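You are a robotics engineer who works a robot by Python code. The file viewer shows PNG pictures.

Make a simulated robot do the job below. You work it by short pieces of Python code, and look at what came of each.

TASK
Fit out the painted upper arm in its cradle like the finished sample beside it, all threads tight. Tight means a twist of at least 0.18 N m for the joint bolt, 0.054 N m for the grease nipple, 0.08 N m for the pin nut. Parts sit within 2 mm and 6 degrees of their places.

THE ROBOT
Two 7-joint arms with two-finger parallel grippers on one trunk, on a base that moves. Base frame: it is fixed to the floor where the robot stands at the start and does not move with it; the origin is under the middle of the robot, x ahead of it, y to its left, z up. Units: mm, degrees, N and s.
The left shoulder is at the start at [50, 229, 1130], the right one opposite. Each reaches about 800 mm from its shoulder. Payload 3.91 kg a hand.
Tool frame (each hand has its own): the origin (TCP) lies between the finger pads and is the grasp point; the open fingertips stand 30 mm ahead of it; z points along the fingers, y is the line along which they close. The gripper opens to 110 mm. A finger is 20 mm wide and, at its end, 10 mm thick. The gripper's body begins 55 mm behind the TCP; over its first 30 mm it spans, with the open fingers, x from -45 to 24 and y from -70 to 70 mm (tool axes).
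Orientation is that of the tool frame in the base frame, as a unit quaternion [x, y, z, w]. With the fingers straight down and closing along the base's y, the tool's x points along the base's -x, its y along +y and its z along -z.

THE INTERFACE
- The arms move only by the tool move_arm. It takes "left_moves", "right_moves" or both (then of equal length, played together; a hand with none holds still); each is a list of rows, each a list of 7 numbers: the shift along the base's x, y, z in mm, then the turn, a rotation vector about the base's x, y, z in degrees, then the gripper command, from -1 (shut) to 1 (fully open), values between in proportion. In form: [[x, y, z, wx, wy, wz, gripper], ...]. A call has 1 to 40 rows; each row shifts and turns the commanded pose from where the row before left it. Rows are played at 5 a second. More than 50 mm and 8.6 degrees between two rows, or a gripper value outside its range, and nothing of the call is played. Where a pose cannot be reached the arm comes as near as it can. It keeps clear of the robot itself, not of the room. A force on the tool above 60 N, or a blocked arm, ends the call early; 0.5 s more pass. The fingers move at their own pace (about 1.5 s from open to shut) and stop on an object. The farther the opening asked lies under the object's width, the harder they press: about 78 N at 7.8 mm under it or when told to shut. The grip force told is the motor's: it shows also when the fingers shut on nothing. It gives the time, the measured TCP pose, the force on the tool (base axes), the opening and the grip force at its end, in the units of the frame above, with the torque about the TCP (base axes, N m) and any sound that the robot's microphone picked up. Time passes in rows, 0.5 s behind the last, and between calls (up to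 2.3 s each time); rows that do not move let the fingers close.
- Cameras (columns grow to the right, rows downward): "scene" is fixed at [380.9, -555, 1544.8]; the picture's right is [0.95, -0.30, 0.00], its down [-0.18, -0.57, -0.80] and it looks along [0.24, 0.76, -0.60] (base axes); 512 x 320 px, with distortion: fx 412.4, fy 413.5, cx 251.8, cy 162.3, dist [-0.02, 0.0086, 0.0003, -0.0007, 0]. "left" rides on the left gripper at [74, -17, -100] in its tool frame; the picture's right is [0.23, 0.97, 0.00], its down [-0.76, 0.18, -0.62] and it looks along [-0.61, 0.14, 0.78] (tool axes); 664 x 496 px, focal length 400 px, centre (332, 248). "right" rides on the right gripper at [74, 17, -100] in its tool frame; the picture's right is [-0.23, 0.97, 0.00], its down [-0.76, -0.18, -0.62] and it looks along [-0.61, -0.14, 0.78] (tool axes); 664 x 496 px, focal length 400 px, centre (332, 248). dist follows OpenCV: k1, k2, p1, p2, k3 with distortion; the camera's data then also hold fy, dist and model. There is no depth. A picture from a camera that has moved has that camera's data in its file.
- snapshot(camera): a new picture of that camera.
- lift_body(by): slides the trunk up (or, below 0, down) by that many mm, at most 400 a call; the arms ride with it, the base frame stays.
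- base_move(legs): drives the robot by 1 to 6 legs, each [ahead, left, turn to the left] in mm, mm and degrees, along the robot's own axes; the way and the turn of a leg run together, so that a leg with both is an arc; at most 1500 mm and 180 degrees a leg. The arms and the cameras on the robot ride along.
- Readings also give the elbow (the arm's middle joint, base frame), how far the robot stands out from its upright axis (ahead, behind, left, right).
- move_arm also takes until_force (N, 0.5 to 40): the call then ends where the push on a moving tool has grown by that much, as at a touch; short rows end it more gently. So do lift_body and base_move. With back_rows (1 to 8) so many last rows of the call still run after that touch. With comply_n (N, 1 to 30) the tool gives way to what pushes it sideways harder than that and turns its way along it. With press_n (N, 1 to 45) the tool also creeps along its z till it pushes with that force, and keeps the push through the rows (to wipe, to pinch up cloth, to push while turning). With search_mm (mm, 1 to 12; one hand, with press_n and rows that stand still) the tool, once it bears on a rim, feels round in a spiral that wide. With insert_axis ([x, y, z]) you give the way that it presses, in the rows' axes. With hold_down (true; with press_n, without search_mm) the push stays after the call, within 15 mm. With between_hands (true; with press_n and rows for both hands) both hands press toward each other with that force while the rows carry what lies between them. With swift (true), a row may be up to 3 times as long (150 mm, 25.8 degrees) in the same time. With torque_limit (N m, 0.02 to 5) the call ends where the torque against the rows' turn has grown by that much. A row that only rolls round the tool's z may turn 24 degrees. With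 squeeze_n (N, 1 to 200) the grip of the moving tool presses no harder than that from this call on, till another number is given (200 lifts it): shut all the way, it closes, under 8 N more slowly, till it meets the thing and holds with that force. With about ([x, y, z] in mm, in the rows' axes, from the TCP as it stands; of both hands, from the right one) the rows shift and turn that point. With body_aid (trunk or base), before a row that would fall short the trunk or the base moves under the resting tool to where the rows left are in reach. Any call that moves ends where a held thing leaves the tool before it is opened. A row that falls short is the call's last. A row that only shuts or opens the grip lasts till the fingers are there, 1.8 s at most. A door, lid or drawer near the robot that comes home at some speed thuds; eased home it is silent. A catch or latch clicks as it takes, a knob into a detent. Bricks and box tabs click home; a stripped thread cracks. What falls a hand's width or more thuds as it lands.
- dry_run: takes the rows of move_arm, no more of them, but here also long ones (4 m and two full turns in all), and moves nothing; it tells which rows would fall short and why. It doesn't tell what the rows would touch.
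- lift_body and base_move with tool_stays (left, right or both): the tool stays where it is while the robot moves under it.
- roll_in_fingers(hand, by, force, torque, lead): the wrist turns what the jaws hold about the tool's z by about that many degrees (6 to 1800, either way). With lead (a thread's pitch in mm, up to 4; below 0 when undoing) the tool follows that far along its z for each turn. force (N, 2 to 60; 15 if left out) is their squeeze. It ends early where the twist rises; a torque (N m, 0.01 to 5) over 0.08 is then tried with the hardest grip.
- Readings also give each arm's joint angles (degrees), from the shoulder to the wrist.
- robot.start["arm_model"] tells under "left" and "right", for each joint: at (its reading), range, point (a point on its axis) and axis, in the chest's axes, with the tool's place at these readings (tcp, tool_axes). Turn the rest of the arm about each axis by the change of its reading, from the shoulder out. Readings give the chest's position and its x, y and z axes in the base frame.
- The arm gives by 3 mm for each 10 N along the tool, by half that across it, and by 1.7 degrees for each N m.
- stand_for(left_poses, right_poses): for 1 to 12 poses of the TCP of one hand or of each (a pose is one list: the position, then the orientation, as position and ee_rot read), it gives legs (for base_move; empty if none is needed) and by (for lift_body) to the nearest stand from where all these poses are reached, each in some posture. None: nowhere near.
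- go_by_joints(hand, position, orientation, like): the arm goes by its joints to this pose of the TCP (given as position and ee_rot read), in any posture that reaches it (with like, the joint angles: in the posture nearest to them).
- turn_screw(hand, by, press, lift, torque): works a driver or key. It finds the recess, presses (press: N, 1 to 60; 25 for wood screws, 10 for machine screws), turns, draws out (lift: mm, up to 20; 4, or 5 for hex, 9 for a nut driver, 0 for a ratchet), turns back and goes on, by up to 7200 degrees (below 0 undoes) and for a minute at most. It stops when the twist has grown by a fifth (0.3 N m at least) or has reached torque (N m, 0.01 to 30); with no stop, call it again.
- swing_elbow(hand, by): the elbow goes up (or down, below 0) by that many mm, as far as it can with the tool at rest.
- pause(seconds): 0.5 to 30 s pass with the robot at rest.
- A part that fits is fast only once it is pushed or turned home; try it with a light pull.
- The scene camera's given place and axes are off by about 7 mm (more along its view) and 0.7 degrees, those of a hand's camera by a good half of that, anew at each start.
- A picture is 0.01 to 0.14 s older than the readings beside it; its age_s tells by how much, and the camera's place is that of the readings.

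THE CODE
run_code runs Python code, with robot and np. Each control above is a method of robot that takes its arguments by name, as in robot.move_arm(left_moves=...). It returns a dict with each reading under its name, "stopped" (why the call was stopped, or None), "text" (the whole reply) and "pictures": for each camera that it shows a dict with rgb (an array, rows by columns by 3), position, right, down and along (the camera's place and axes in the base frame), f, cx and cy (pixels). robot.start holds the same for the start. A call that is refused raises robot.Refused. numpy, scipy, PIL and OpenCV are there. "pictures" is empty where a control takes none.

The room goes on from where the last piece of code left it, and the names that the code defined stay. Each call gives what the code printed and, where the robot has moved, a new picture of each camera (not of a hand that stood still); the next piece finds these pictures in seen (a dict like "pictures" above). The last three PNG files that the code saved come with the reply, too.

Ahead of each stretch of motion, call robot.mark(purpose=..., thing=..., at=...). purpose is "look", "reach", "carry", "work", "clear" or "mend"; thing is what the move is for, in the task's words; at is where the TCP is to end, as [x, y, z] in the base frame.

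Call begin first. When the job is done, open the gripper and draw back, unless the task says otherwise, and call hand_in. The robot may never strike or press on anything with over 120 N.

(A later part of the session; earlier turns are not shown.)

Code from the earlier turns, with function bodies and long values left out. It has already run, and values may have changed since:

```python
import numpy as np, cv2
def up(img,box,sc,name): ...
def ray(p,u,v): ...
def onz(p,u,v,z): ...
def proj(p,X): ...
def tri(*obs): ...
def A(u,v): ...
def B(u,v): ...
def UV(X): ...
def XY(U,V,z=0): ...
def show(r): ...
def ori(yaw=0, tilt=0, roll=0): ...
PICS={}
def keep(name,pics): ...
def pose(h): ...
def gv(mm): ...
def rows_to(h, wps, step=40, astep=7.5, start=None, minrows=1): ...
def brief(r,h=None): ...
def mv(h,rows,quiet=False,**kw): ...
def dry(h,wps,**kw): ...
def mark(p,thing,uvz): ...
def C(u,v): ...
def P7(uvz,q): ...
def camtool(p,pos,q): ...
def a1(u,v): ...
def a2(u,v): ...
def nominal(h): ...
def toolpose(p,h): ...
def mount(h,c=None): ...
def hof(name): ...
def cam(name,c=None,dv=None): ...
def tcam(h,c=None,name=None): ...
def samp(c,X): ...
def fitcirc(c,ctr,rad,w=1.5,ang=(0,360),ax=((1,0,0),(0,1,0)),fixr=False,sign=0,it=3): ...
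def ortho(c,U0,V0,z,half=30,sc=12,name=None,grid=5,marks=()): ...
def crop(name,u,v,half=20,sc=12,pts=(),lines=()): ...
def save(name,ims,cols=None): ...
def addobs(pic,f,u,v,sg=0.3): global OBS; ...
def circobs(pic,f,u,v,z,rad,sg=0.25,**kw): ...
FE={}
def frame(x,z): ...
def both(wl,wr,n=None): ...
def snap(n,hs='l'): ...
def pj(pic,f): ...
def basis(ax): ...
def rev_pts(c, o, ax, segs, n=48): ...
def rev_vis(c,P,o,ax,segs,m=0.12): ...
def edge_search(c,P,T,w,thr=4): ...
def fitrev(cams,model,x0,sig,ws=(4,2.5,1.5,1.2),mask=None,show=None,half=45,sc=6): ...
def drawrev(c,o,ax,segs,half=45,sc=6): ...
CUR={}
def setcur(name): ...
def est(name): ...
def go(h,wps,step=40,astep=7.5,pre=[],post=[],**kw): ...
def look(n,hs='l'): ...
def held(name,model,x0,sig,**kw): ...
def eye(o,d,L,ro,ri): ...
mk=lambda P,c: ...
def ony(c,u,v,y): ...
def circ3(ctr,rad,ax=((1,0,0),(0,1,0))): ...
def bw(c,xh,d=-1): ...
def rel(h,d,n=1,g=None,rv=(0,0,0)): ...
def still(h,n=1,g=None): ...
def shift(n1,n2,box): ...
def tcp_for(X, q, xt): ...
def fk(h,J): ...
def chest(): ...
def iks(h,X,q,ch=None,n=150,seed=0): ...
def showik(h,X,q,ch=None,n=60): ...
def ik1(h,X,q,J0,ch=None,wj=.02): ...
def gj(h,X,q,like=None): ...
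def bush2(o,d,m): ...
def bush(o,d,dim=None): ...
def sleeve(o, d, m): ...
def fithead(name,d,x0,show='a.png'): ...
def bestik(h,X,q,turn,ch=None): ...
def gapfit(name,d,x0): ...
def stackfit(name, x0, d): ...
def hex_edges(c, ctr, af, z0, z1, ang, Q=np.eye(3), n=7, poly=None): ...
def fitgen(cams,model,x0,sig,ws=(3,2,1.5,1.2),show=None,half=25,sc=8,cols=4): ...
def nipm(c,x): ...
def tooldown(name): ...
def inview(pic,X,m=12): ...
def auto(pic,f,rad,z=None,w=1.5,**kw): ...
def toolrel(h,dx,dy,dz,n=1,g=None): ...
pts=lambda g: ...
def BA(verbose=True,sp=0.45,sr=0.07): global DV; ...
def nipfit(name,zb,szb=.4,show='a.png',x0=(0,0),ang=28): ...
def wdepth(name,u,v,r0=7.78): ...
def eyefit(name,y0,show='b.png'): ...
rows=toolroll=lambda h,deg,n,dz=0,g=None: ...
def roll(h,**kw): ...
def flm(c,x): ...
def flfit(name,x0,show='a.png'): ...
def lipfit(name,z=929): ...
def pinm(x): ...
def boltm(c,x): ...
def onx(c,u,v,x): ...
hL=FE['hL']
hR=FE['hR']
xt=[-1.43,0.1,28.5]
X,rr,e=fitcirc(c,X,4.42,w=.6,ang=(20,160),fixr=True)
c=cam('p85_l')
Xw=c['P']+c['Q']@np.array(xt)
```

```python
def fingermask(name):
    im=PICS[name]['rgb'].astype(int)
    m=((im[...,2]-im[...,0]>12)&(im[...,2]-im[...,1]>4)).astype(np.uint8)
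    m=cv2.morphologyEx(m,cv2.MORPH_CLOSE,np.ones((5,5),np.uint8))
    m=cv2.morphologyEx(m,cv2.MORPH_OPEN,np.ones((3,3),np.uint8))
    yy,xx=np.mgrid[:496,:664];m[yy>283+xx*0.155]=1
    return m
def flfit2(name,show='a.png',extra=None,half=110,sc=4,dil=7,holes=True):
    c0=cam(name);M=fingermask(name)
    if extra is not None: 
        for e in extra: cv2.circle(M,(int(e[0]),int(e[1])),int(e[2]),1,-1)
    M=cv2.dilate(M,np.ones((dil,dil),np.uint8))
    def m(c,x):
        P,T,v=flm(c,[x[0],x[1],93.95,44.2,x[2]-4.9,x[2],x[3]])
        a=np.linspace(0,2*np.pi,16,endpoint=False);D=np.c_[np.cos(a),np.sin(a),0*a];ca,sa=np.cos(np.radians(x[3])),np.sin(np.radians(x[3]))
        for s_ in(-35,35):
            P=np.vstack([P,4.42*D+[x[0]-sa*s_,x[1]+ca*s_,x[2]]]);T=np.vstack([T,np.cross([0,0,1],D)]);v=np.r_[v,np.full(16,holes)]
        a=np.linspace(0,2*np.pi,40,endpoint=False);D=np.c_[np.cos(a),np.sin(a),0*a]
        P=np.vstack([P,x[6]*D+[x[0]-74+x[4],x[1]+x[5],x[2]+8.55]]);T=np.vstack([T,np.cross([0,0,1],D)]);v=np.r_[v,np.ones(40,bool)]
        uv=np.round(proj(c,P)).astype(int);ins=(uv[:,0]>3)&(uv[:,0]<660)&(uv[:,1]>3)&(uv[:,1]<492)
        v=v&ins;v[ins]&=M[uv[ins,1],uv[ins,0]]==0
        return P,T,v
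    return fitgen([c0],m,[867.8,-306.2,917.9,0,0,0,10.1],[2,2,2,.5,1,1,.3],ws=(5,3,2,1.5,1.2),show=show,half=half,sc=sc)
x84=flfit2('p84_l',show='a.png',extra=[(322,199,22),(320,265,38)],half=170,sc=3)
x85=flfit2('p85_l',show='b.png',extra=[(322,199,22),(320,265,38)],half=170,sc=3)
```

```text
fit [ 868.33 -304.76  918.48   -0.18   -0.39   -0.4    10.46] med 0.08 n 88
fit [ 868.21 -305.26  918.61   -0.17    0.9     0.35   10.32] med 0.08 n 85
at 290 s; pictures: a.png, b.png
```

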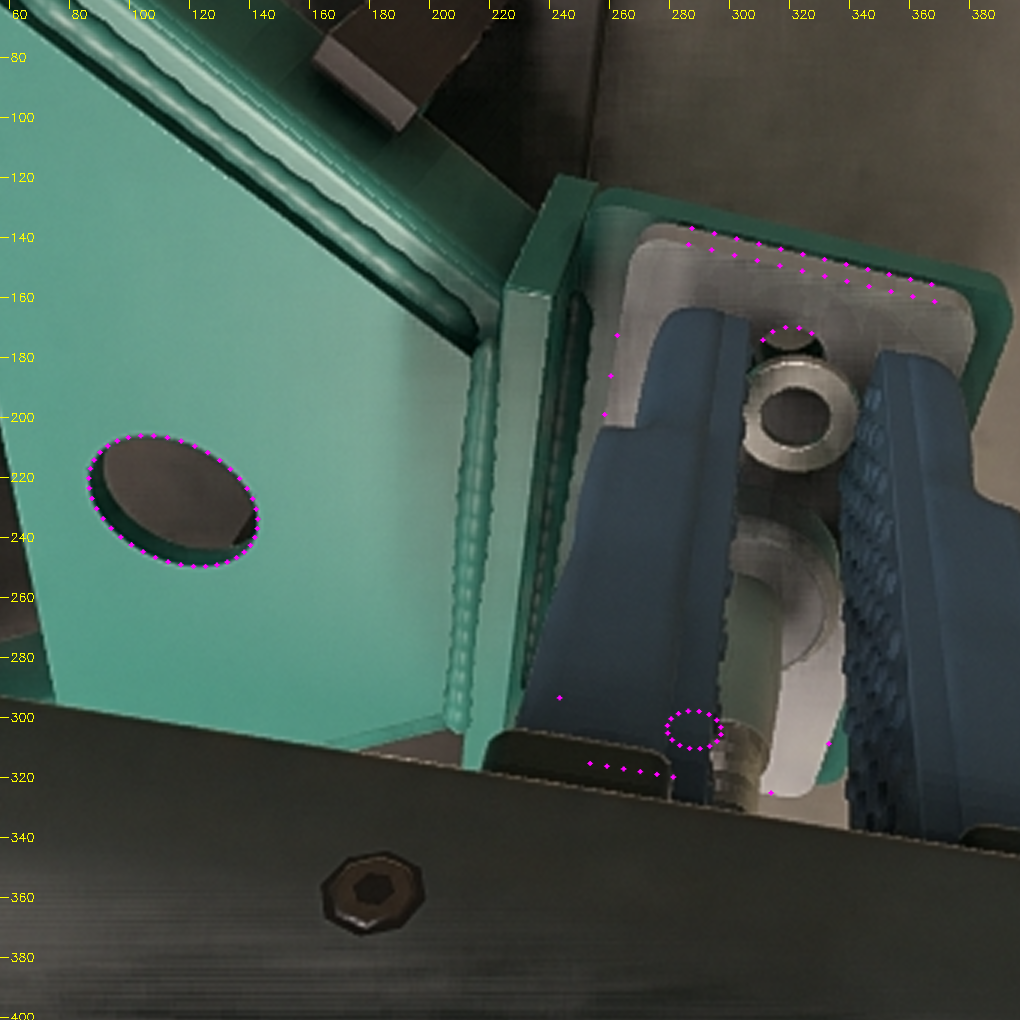

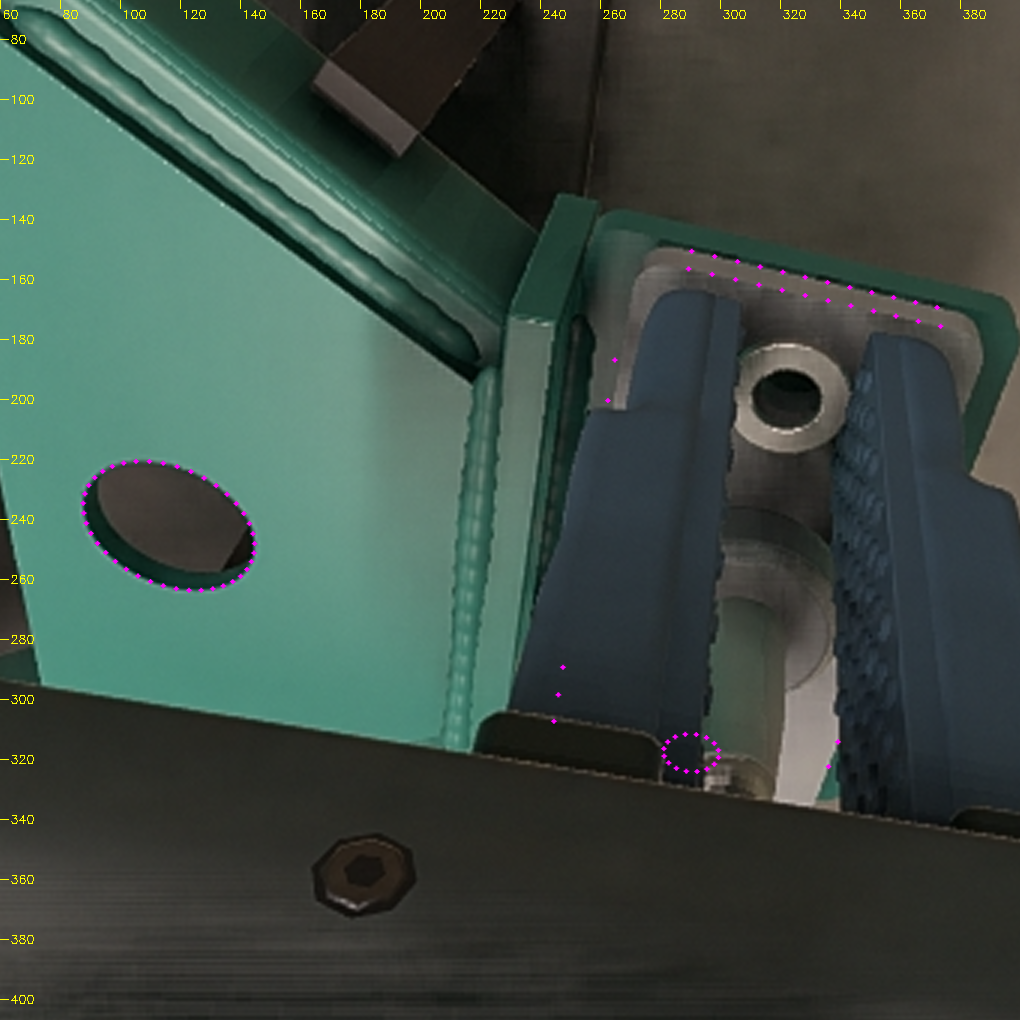

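```python
def enh(im,lo,hi): return np.clip((im.astype(float)-lo)*255/(hi-lo),0,255).astype(np.uint8)
def avgshot(name,h='left',n=6):
    ims=[PICS[name]['rgb'].astype(float)]+[robot.snapshot(camera=h)['pictures'][h]['rgb'].astype(float) for i in range(n)]
    return np.mean(ims,0)
c=cam('p85_l')
PICS['_e']=dict(PICS['p85_l'],rgb=enh(PICS['p85_l']['rgb'],5,70))
PICS['_f']=dict(PICS['p85_l'],rgb=enh(PICS['p85_l']['rgb'],40,170))
save('a.png',[crop('_e',322,200,(22,22),20),crop('_f',322,205,(75,75),6)],2)
for nm in ['p84_l','p85_l']:
    c=cam(nm)
    print(nm,[onz(c,*p,918.0) for p in []])
```

```text
p84_l []
p85_l []
at 290 s; pictures: a.png
```

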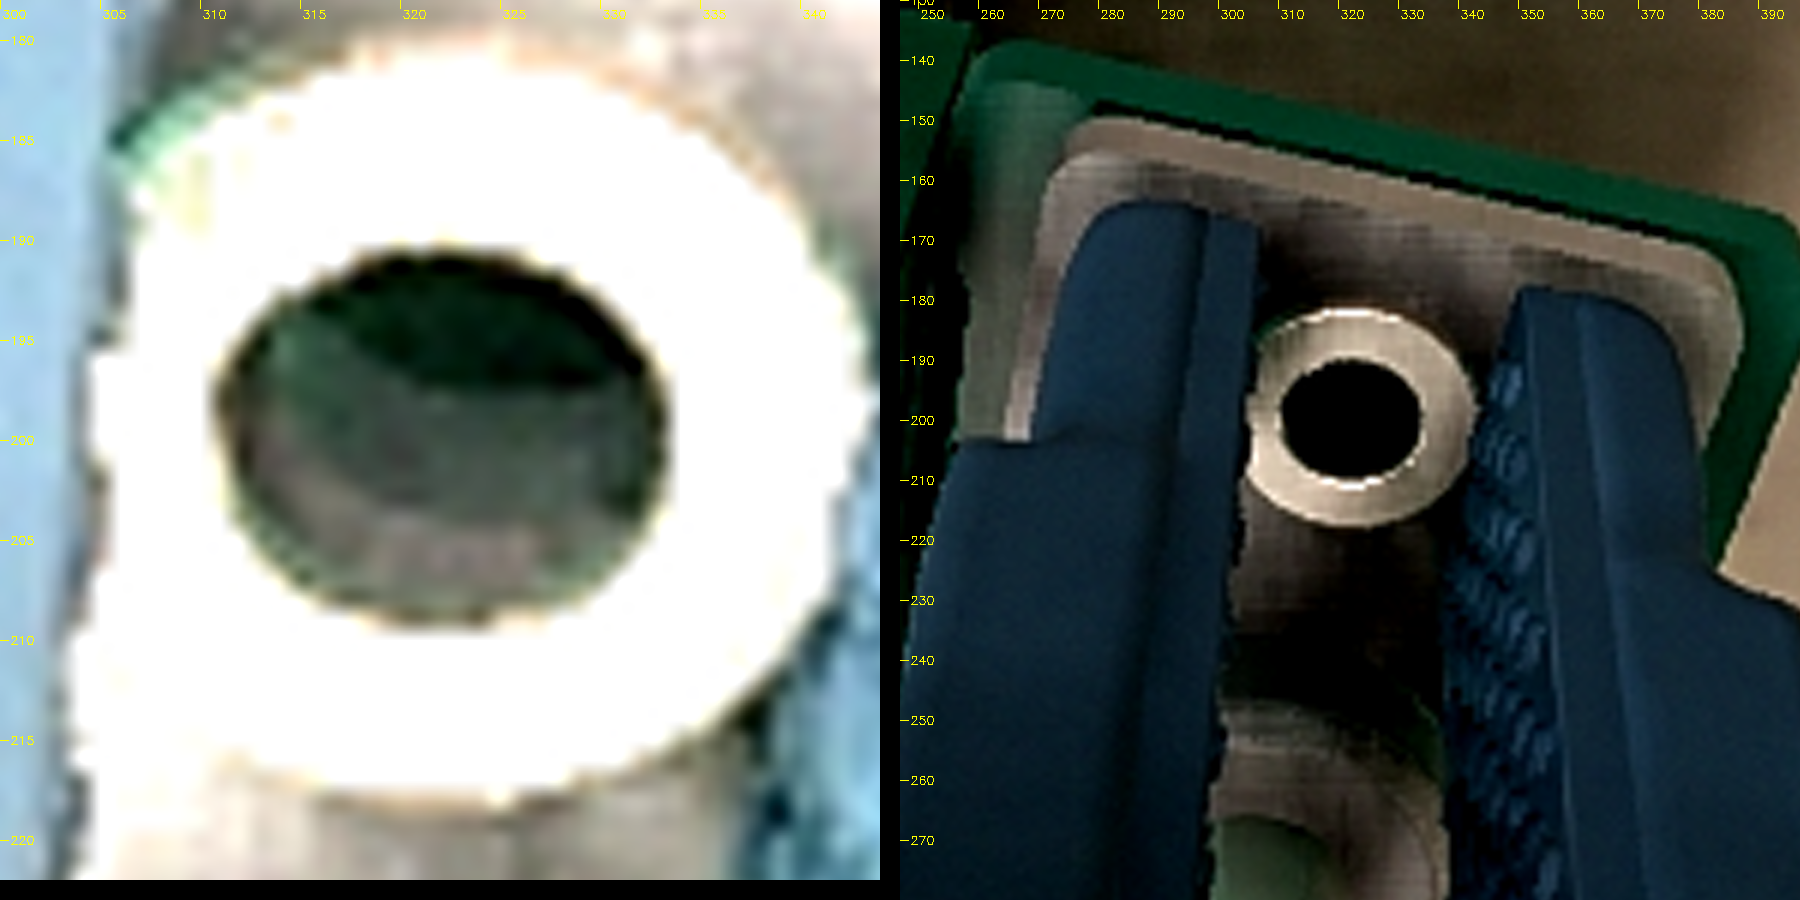

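```python
print(onz(c,324.8,194,917.9))
CUR.clear()
r=mv('left',rel('left',(0.9,0.7,-0.3),1)+rel('left',(0,0,-3.5),7),until_force=1.5)
look('p86')
c=cam('p86_l');print(c['P']);Xw=c['P']+c['Q']@np.array(xt);print('washer',Xw)
print('G',fitcirc(c,FE['G'],10.1,w=2.5))
PICS['_e']=dict(PICS['p86_l'],rgb=enh(PICS['p86_l']['rgb'],5,70))
save('a.png',[crop('_e',322,200,(22,22),20),crop('p86_l',322,205,(75,75),6)],2)
```

```text
[ 868.54 -270.4   917.9 ]
left UVz [ 867.61 -269.    947.2 ] rotvec [  0.42   0.18 -89.82] F [-0.44  0.5   0.4 ] T [0.01 0.02 0.02] gap 14.3 gf 12.5 elbow [ 706.99  -18.92 1114.3 ] J [70.2, 25.4, -72.7, 82.7, 70.9, -96.1, -29.0]
t 291.1 stopped stopped in row 5 (left hand): the force on the tool changed by as much as was asked; the commanded pose now lies on the row's line, as far along as the tool got chest [ 340.82 -319.   1207.5 ]
  > left joints allow a turn about the tool's z of: [140.0, -210.0]
  > stopped in row 5 (left hand): the force on the tool changed by as much as was asked; the commanded pose now lies on the row's line, as far along as the tool got
p86 l pic pose [ 868.35 -270.05  948.23] [  0.42   0.21 -89.77]
[ 867.98 -269.52  947.72]
washer [ 868.16 -270.76  919.21]
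G (array([ 794.09, -305.76,  926.46]), np.float64(10.394747064381717), 0.0)
at 291 s; pictures: scene, a.png
```

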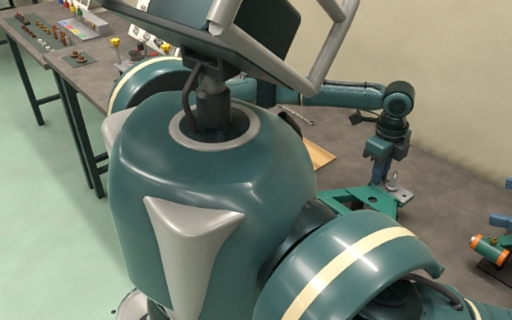

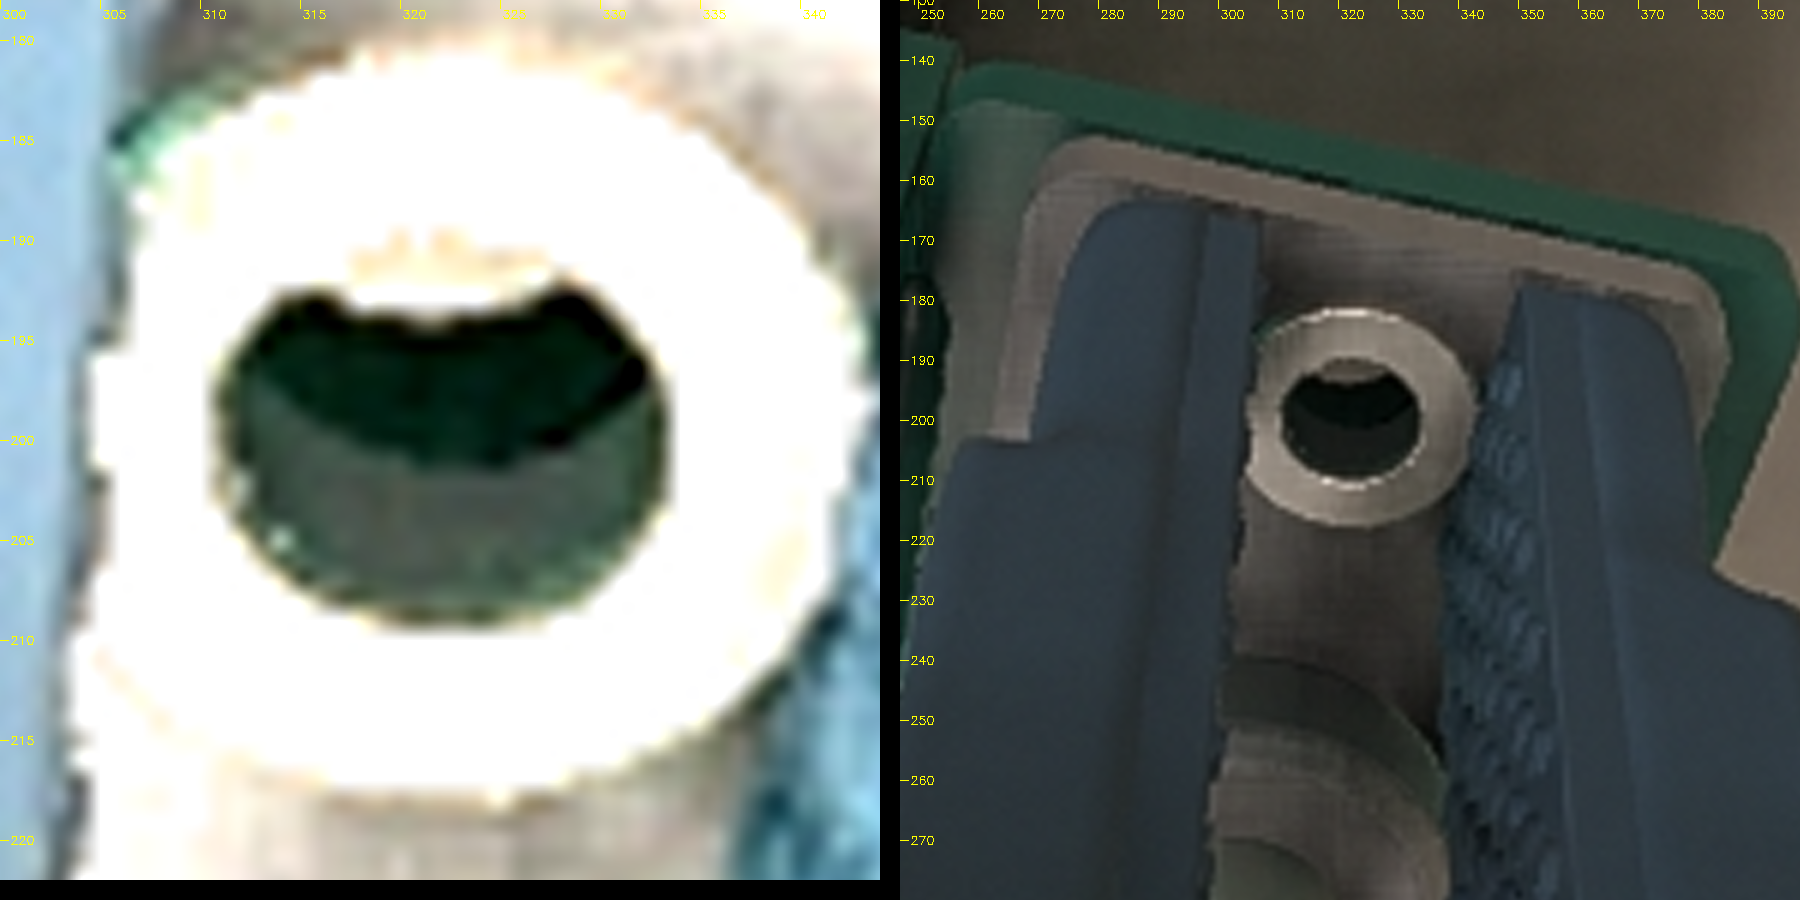

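```python
mark('clear','small washer',(868,-269,975))
CUR.clear()
r=mv('left',still('left',2,gv(24))+rel('left',(0,0,6),1,gv(24))+rel('left',(0,0,14),1,gv(24)))
look('p87')
save('a.png',crop('p87_l',322,165,(75,75),6))
```

```text
left UVz [ 868.43 -268.04  968.2 ] rotvec [  0.3    0.2  -89.73] F [-0.22 -0.56 -0.1 ] T [ 0.01 -0.02  0.01] gap 24.5 gf 0.0 elbow [ 708.94  -18.09 1119.6 ] J [71.8, 25.6, -71.6, 83.5, 72.1, -98.2, -28.6]
t 292.5 stopped None chest [ 340.82 -319.   1207.4 ]
  > left joints allow a turn about the tool's z of: [140.0, -210.0]
p87 l pic pose [ 868.59 -268.69  967.85] [  0.48   0.15 -89.77]
at 293 s; pictures: scene, left, a.png
```

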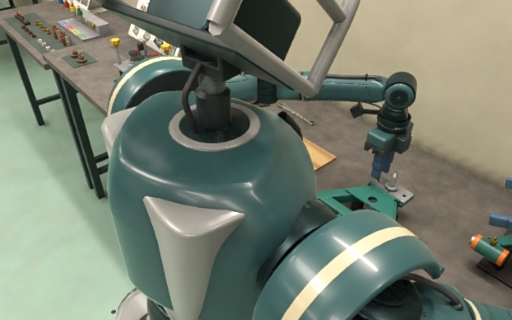

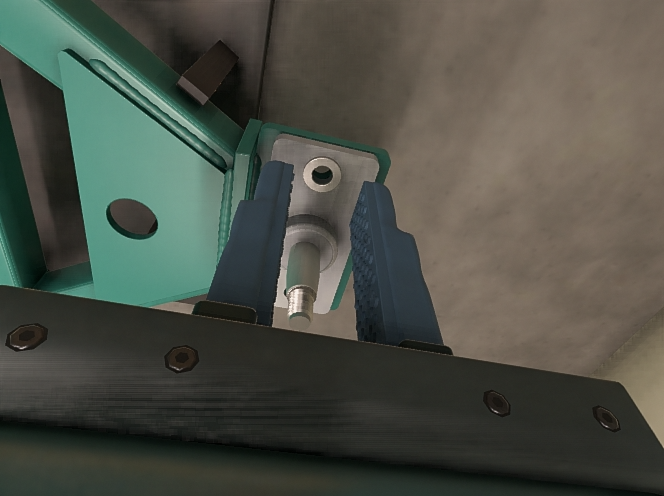

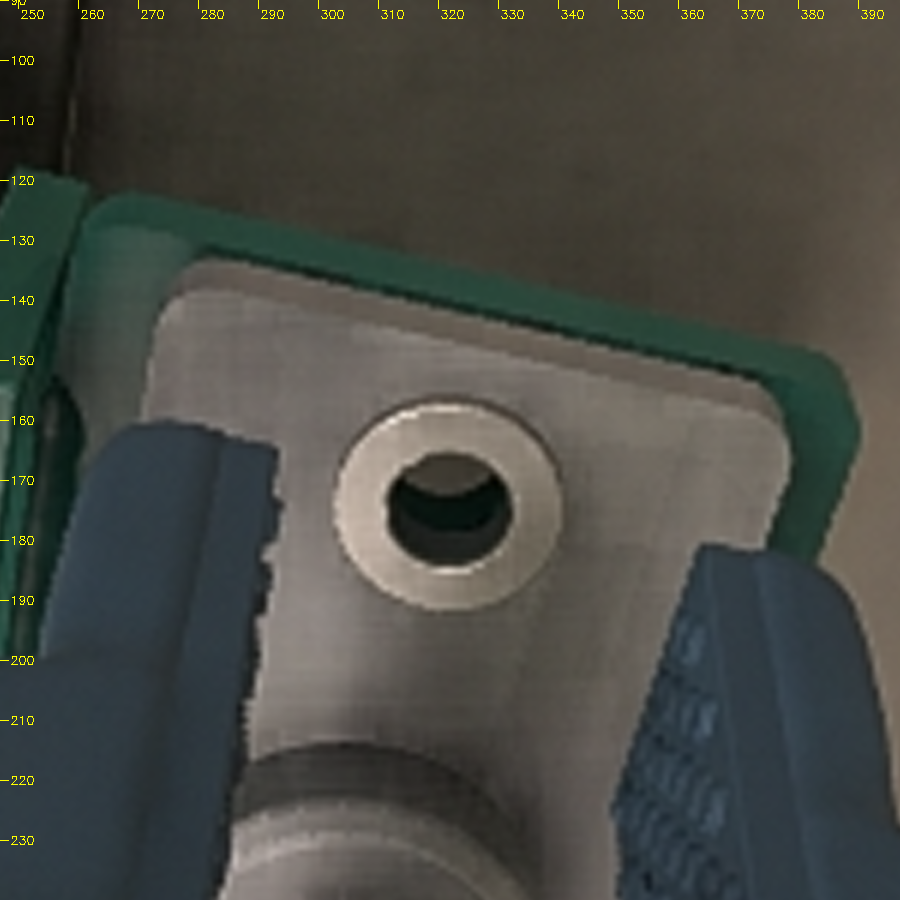

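```python
w2=FE['w2']
mark('reach','small washer',(w2[0],w2[1],877))
r=go('left',[((862,-225,988),ori(-86),gv(24),30),((795,170,962),ori(-45),gv(24),45),((w2[0],w2[1],915),ori(-45),gv(24),30),((w2[0],w2[1],886),ori(-45),gv(24),14.5)])
look('p88')
c=cam('p88_l')
X,rr,e=fitcirc(c,[w2[0],w2[1],847.7],7.9,w=2);print(X,rr,e,'TCP',c['P'])
print(wdepth('p88_l',*proj(c,X)[0],7.95))
```

```text
left UVz [787.37 208.85 884.3 ] rotvec [  0.19  -0.28 -45.18] F [-0.17  0.39  0.7 ] T [-0.01 -0.02 -0.01] gap 24.5 gf 0.2 elbow [ 500.41  197.74 1169.6 ] J [44.6, 83.3, -62.5, 79.1, 88.6, -71.5, -43.1]
t 296.2 stopped None chest [ 342.73 -319.34 1201.9 ]
  > left joints allow a turn about the tool's z of: [130.0, -210.0]
p88 l pic pose [787.52 207.49 884.32] [ -0.1   -0.23 -45.11]
[785.77 210.13 847.7 ] 7.867134857785851 0.006086221626552035 TCP [787.45 208.17 884.31]
(np.float64(38.19597952167297), np.float64(7.420301693579654), 0.004051041981162129)
at 296 s; pictures: scene, left
```

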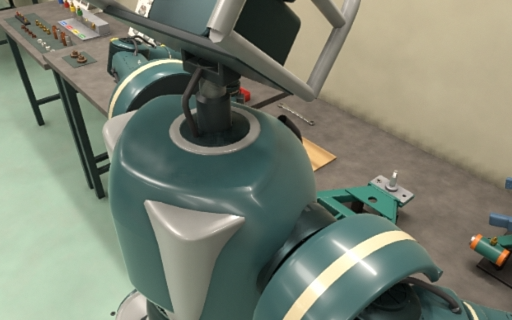

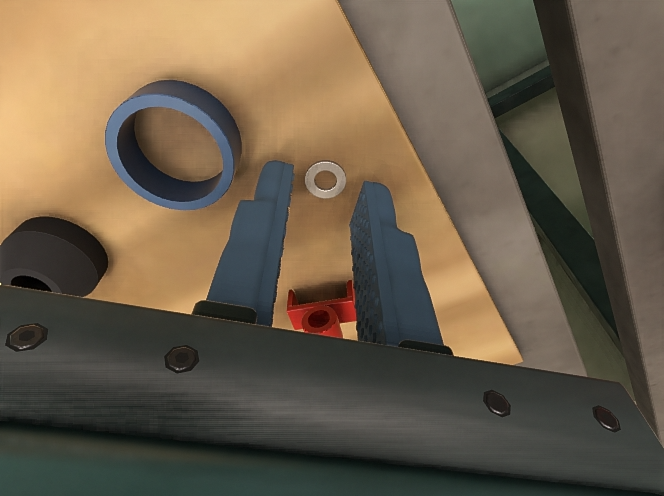

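```python
CUR.clear()
r=mv('left',rel('left',(-1.1,1.3,-5),1,gv(23))+rel('left',(0,0,-7),11,gv(23)),until_force=2)
snap('p89')
t=tooldown('p89_l');X,rr,e=fitcirc(t,[0,0,-28.5],7.9,w=3);print(X,rr,e)
if r['stopped'] and abs(rr-7.96)<.08 and np.hypot(*X[:2])<3:
    r=mv('left',still('left',1,-1),squeeze_n=15)
    snap('p90')
    t=tooldown('p90_l');X,rr,e=fitcirc(t,[X[0],0,-28.5],4.45,w=1.2);print(X,rr,e)
    save('a.png',crop('p90_l',323,194,(60,45),8))
```

```text
left UVz [787.04 210.17 875.4 ] rotvec [  0.21  -0.16 -45.18] F [-0.71 -0.68  0.3 ] T [-0.01  0.04 -0.02] gap 23.1 gf 0.2 elbow [ 507.76  197.25 1169.1 ] J [43.7, 82.9, -62.9, 78.4, 88.7, -70.3, -43.5]
t 299.0 stopped stopped in row 11 (left hand): the force on the tool changed by as much as was asked; the commanded pose now lies on the row's line, as far along as the tool got chest [ 342.73 -319.34 1201.9 ]
  > left joints allow a turn about the tool's z of: [130.0, -210.0]
  > stopped in row 11 (left hand): the force on the tool changed by as much as was asked; the commanded pose now lies on the row's line, as far along as the tool got
p89 l pic pose [787.18 208.65 874.98] [  0.01  -0.22 -45.22]
[  0.32  -0.23 -28.5 ] 7.9255181764935925 0.0006770771326158886
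left UVz [786.91 210.12 875.5 ] rotvec [  0.09  -0.14 -45.18] F [ 0.37 -0.15 -0.5 ] T [-0.   -0.01  0.  ] gap 13.9 gf 20.0 elbow [ 505.89  197.68 1166.5 ] J [43.7, 82.9, -62.9, 78.5, 88.7, -70.3, -43.5]
t 299.9 stopped None chest [ 342.73 -319.34 1201.9 ]
  > left_mean force: [0.03, -0.07, 0.11]
  > right_mean force: [0.14, -0.11, 0.15]
  > left joints allow a turn about the tool's z of: [130.0, -210.0]
p90 l pic pose [787.03 208.58 874.97] [ -0.    -0.21 -45.22]
[  2.34   0.05 -28.5 ] 4.317170200910504 0.06304311900753934
at 300 s; pictures: scene, left, a.png
```

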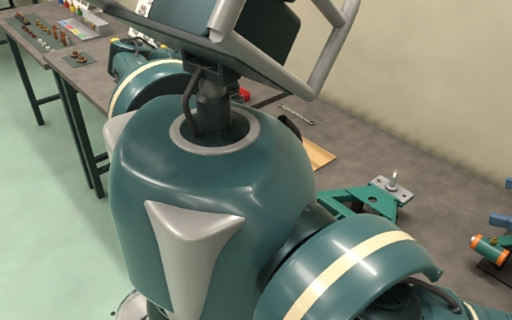

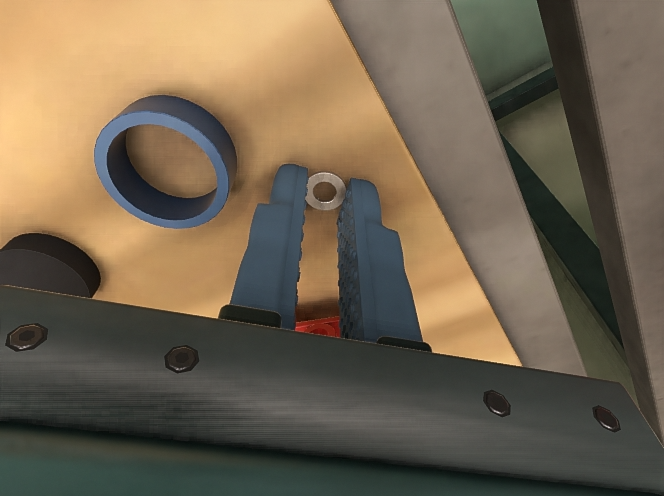

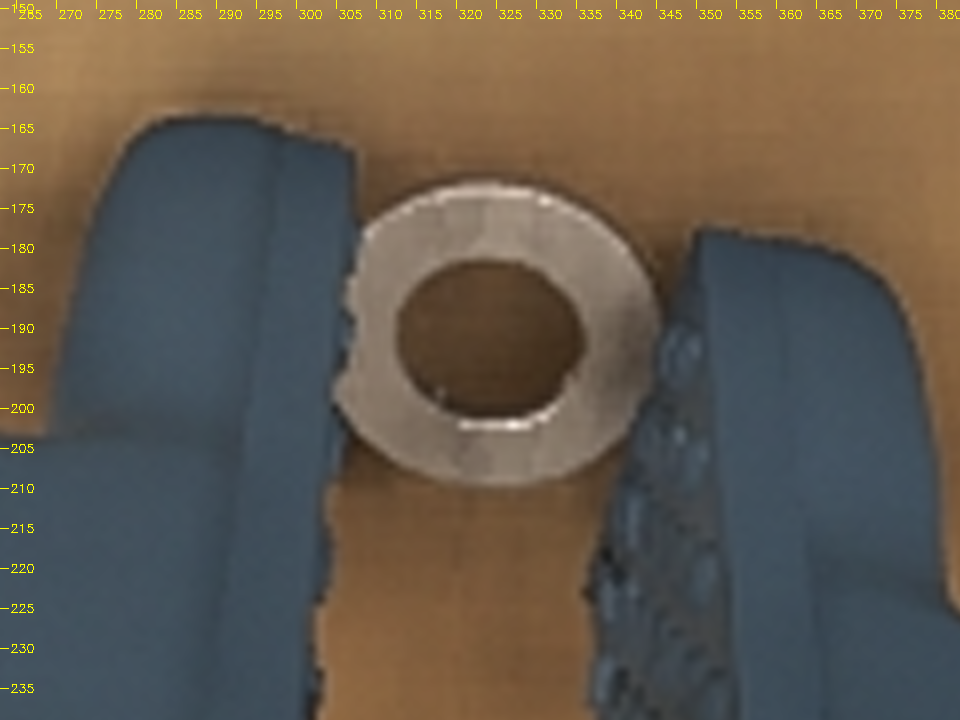

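```python
xt=[2.34,-0.05,28.7]
T=tcp_for([hR[0],hR[1],919.4],ori(-90),xt);print(T)
mark('carry','small washer',T)
r=go('left',[((787,208,900),ori(-45),-1,12),((797,160,960),ori(-50),-1,38),((860,-250,1016),ori(-86),-1,38),((T[0],T[1]+12,1016),ori(-90),-1,30),((T[0],T[1],1002),ori(-90),-1,20),((T[0],T[1],972),ori(-90),-1,15),((T[0],T[1],956),ori(-90),-1,8)])
look('p91','lr')
c=cam('p91_l');Xw=c['P']+c['Q']@np.array(xt);print('washer',Xw)
save('a.png',crop('p91_l',323,185,(45,40),11,lines=[proj(c,circ3([hR[0],hR[1],917.9],4.42))]))
```

```text
[ 867.84 -343.49  948.1 ]
left UVz [ 868.71 -342.89  957.  ] rotvec [ -0.05   0.4  -89.82] F [0.11 0.28 0.5 ] T [ 0.03  0.03 -0.02] gap 13.8 gf 20.0 elbow [ 721.25  -83.46 1123.3 ] J [74.5, 13.4, -75.4, 73.0, 72.3, -95.9, -25.8]
t 305.5 stopped None chest [ 341.84 -319.95 1201.4 ]
  > left joints allow a turn about the tool's z of: [140.0, -210.0]
p91 l pic pose [ 868.27 -343.97  956.89] [  0.02   0.29 -89.69]
p91 r pic pose [ 841.09 -550.93 1060.06] [ 50.81  62.5  -66.62]
washer [ 868.31 -340.98  928.25]
at 306 s; pictures: scene, left, a.png
```

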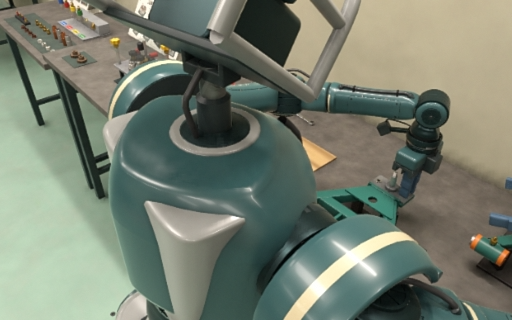

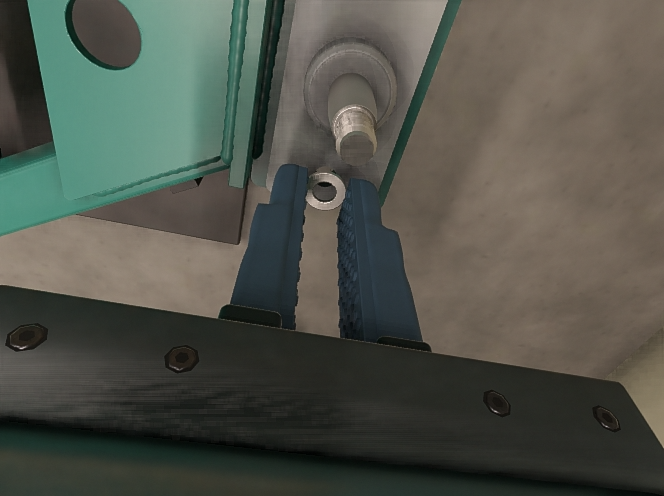

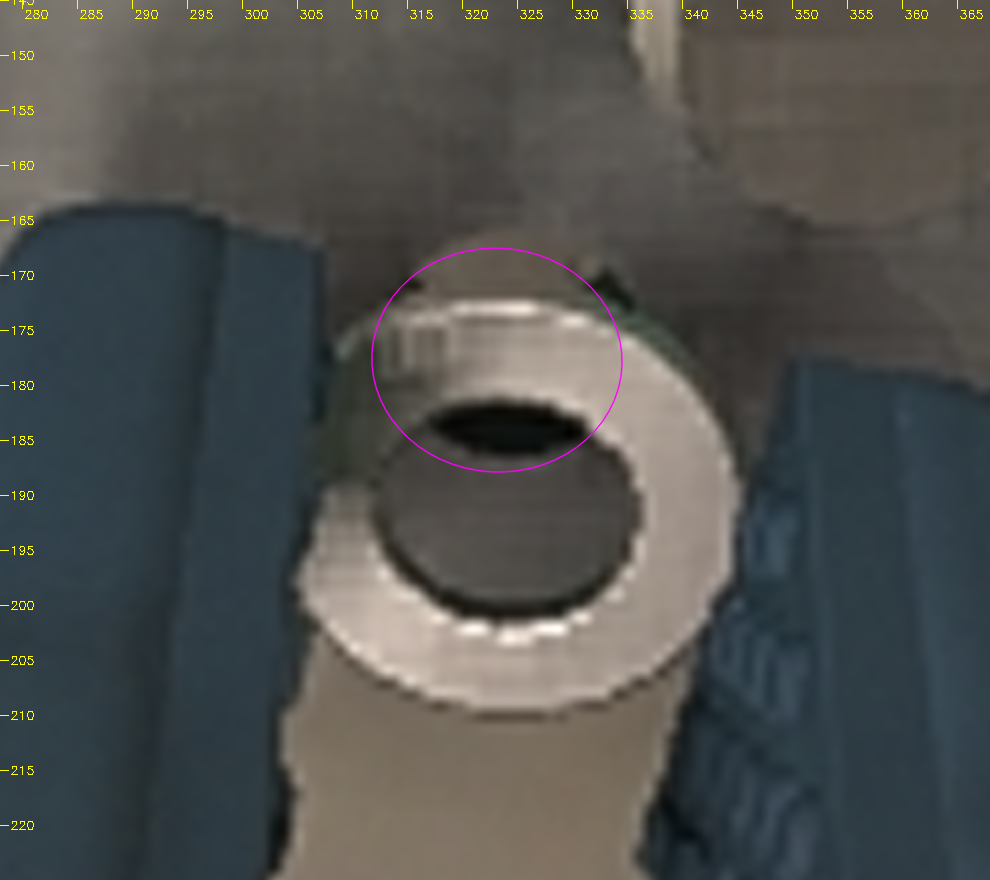

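```python
print(onz(c,324.6,176.2,917.9))
CUR.clear()
r=mv('left',rel('left',(0.1,0.3,-5.5),2)+rel('left',(0,0,-2),2))
look('p92')
c=cam('p92_l');print(c['P']);Xw=c['P']+c['Q']@np.array(xt);print('washer',Xw)
PICS['_e']=dict(PICS['p92_l'],rgb=enh(PICS['p92_l']['rgb'],5,110))
save('a.png',[crop('_e',324,191,(22,22),20),crop('p92_l',322,180,(75,75),6)],2)
```

```text
[ 868.18 -340.31  917.9 ]
left UVz [ 869.13 -343.17  950.3 ] rotvec [ -0.05   0.4  -89.82] F [-0.32  0.02 -0.4 ] T [-0.02  0.04  0.01] gap 13.8 gf 19.5 elbow [ 720.94  -83.44 1119.5 ] J [73.8, 13.4, -75.6, 72.7, 71.8, -95.2, -26.0]
t 306.7 stopped None chest [ 341.8  -320.04 1201.3 ]
  > left joints allow a turn about the tool's z of: [140.0, -210.0]
p92 l pic pose [ 868.24 -343.37  950.33] [  0.14   0.29 -89.72]
[ 868.68 -343.27  950.31]
washer [ 868.53 -340.81  921.62]
at 307 s; pictures: scene, left, a.png
```

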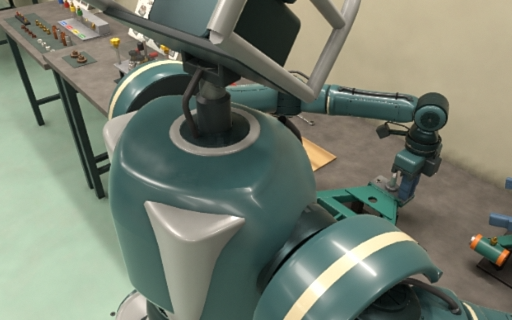

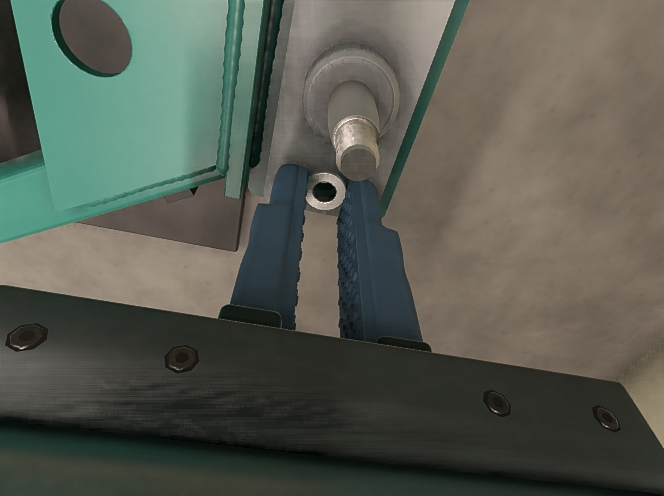

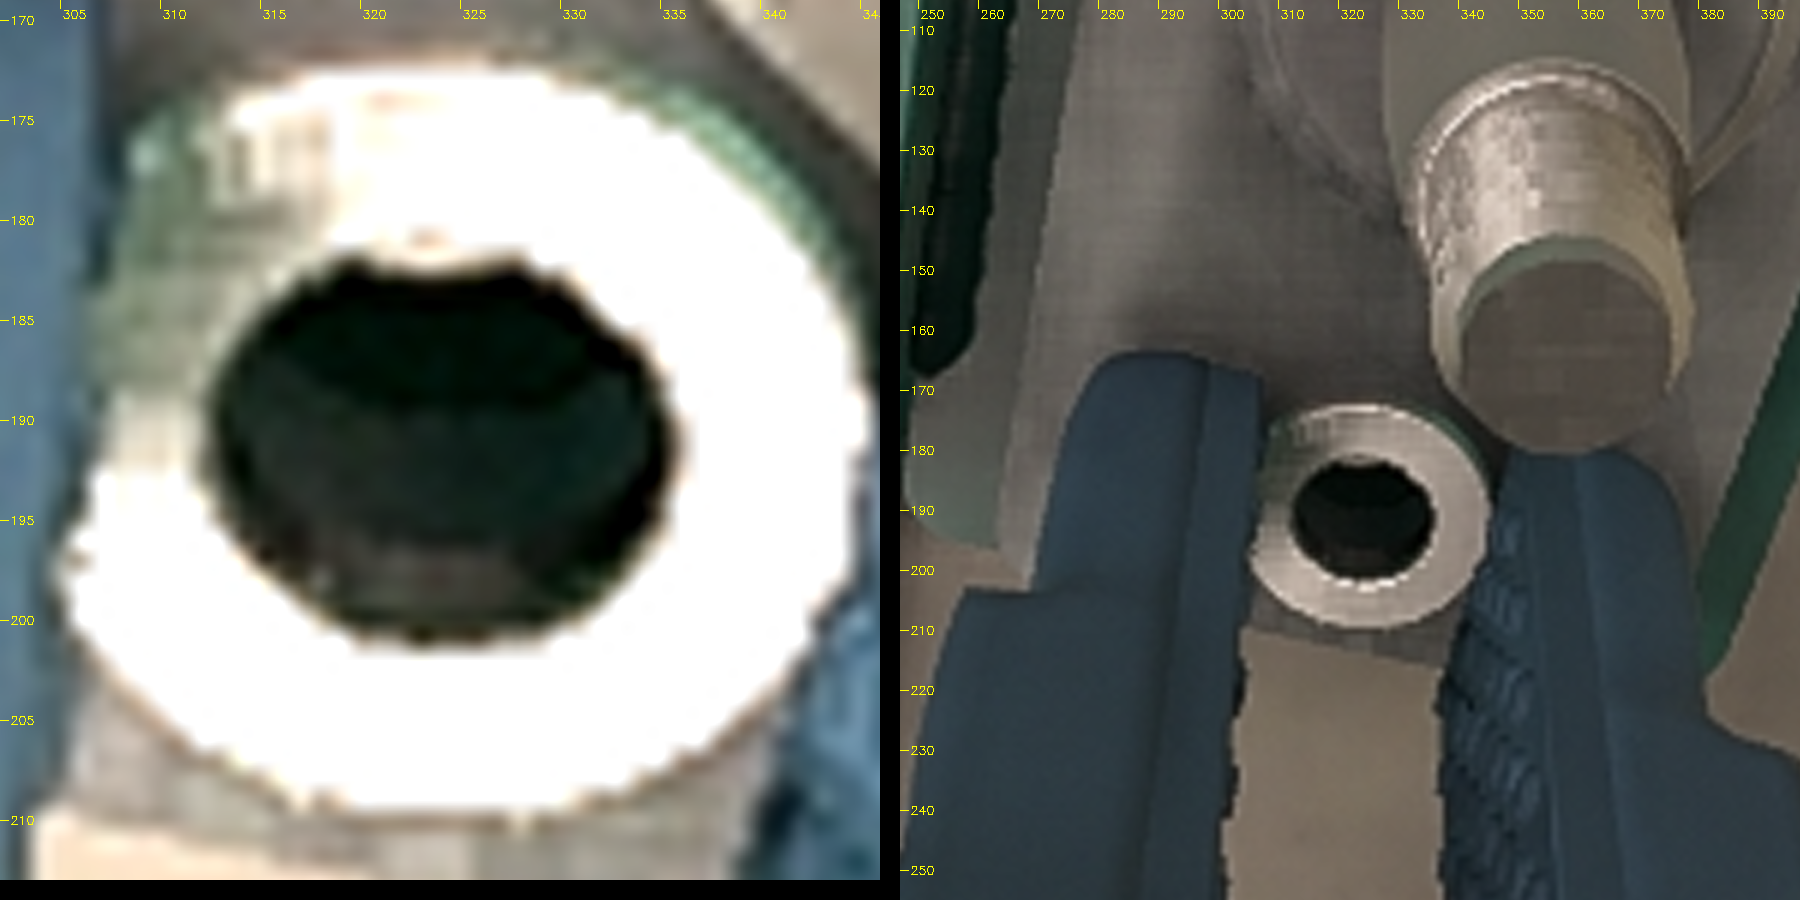

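```python
CUR.clear()
r=mv('left',rel('left',(0,0,-4.5),9),until_force=1.5)
look('p93')
PICS['_e']=dict(PICS['p93_l'],rgb=enh(PICS['p93_l']['rgb'],5,110))
save('a.png',[crop('_e',324,191,(22,22),20),crop('p93_l',322,180,(75,75),6)],2)
```

```text
left UVz [ 868.06 -343.17  947.  ] rotvec [ -0.05   0.4  -89.82] F [-0.39  0.37  0.  ] T [-0.02 -0.    0.  ] gap 13.8 gf 20.1 elbow [ 718.4   -81.99 1117.  ] J [73.6, 13.4, -75.7, 72.6, 71.7, -95.1, -26.0]
t 308.6 stopped stopped in row 7 (left hand): the force on the tool changed by as much as was asked; the commanded pose now lies on the row's line, as far along as the tool got chest [ 341.8  -320.04 1201.3 ]
  > left joints allow a turn about the tool's z of: [140.0, -210.0]
  > stopped in row 7 (left hand): the force on the tool changed by as much as was asked; the commanded pose now lies on the row's line, as far along as the tool got
p93 l pic pose [ 868.66 -343.13  947.27] [  0.18   0.31 -89.72]
at 309 s; pictures: scene, a.png
```

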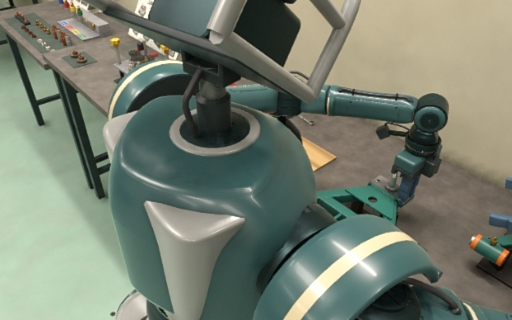

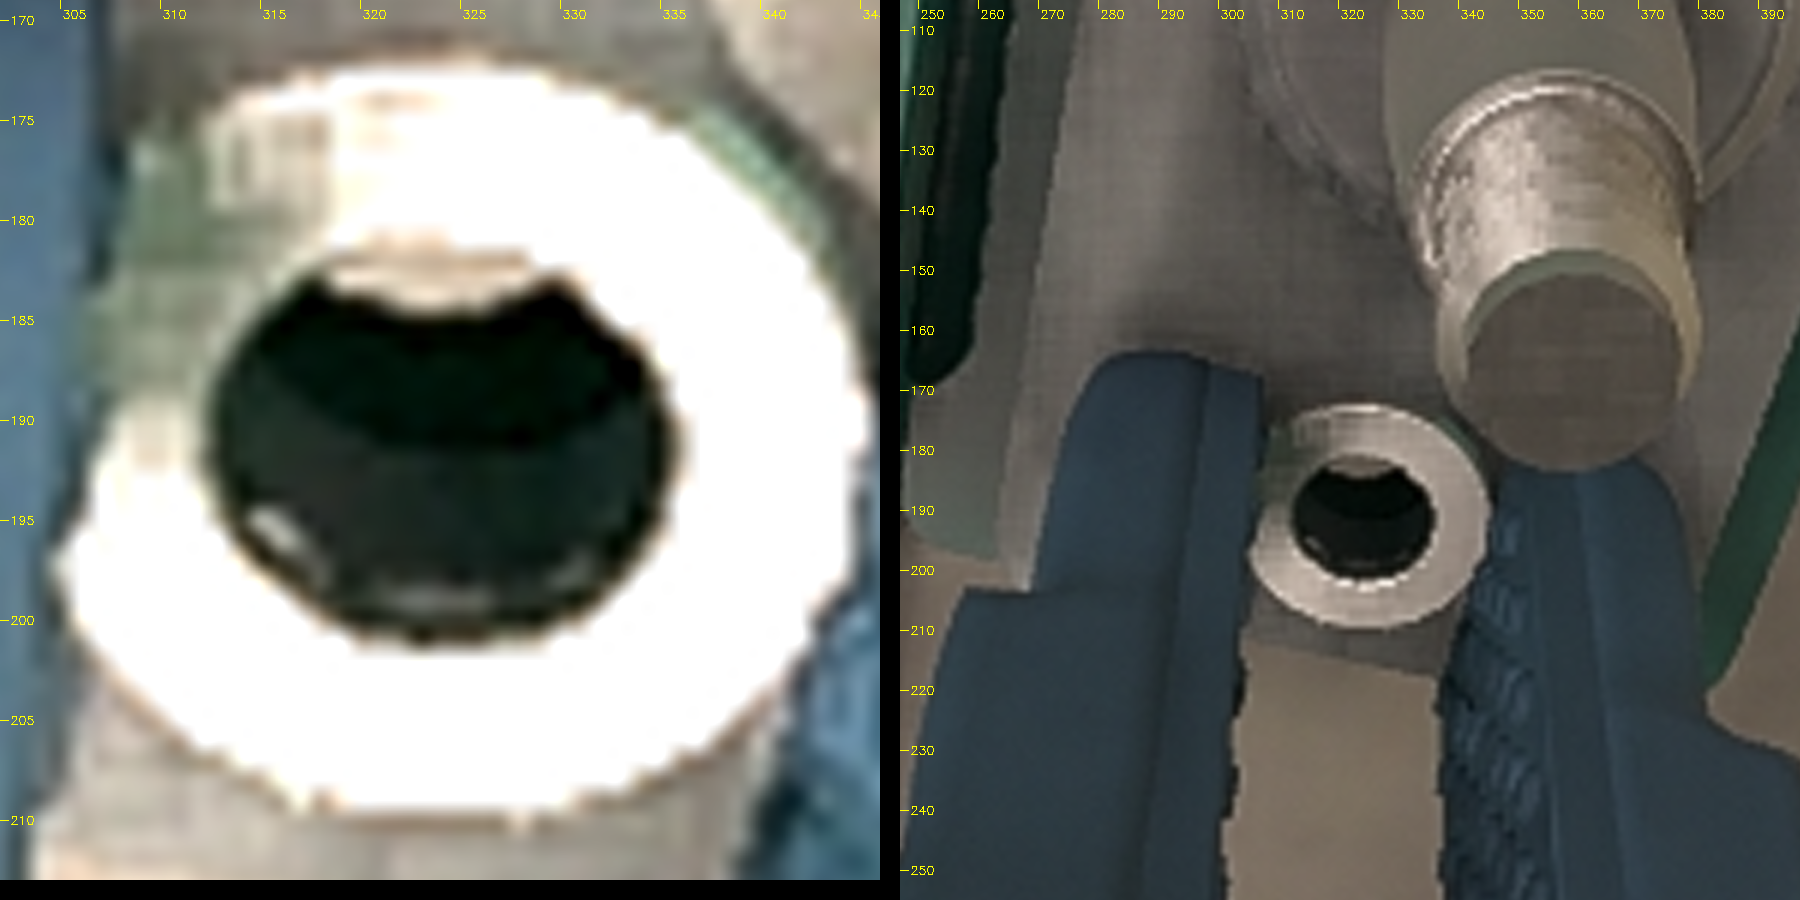

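```python
b1=FE['bolt1']
mark('clear','small washer',(868,-343,1012))
CUR.clear()
r=mv('left',still('left',2,gv(25))+rel('left',(0,0,6),1,gv(25))+rel('left',(0,0,22),1,gv(25))+rel('left',(0,0,36),1,gv(25)),quiet=True)
look('p94')
mark('reach','joint bolt',(b1[0],b1[1],893.5))
r=go('left',[((835,-270,1018),ori(-55),gv(25),30),((745,-75,985),ori(22),gv(25),30),((b1[0],b1[1],945),ori(30),gv(25),25),((b1[0],b1[1],908),ori(30),gv(25),13)])
look('p95')
xb=fitgen([cam('p95_l')],boltm,[b1[0],b1[1],13,862.1,867.6,0],[2,2,.1,1,1,10],show='a.png',half=35,sc=12)
save('b.png',crop('p94_l',322,140,(90,90),5))
```

```text
p94 l pic pose [ 868.18 -343.3  1009.85] [ -0.03   0.27 -89.73]
left UVz [733.95 -47.5  908.3 ] rotvec [ 0.25  0.07 29.95] F [-0.26  0.43 -0.6 ] T [0.   0.   0.02] gap 25.0 gf 0.1 elbow [ 539.98  180.35 1140.8 ] J [51.4, 73.7, -67.4, 121.2, 73.6, -83.1, 83.6]
t 315.1 stopped None chest [ 341.89 -320.08 1201.4 ]
  > left joints allow a turn about the tool's z of: [250.0, -90.0]
p95 l pic pose [733.5  -48.58 909.05] [ 0.2   0.06 30.02]
fit [732.7  -45.96  13.   862.   867.63   0.14] med 0.19 n 96
at 315 s; pictures: scene, left, a.png, b.png
```

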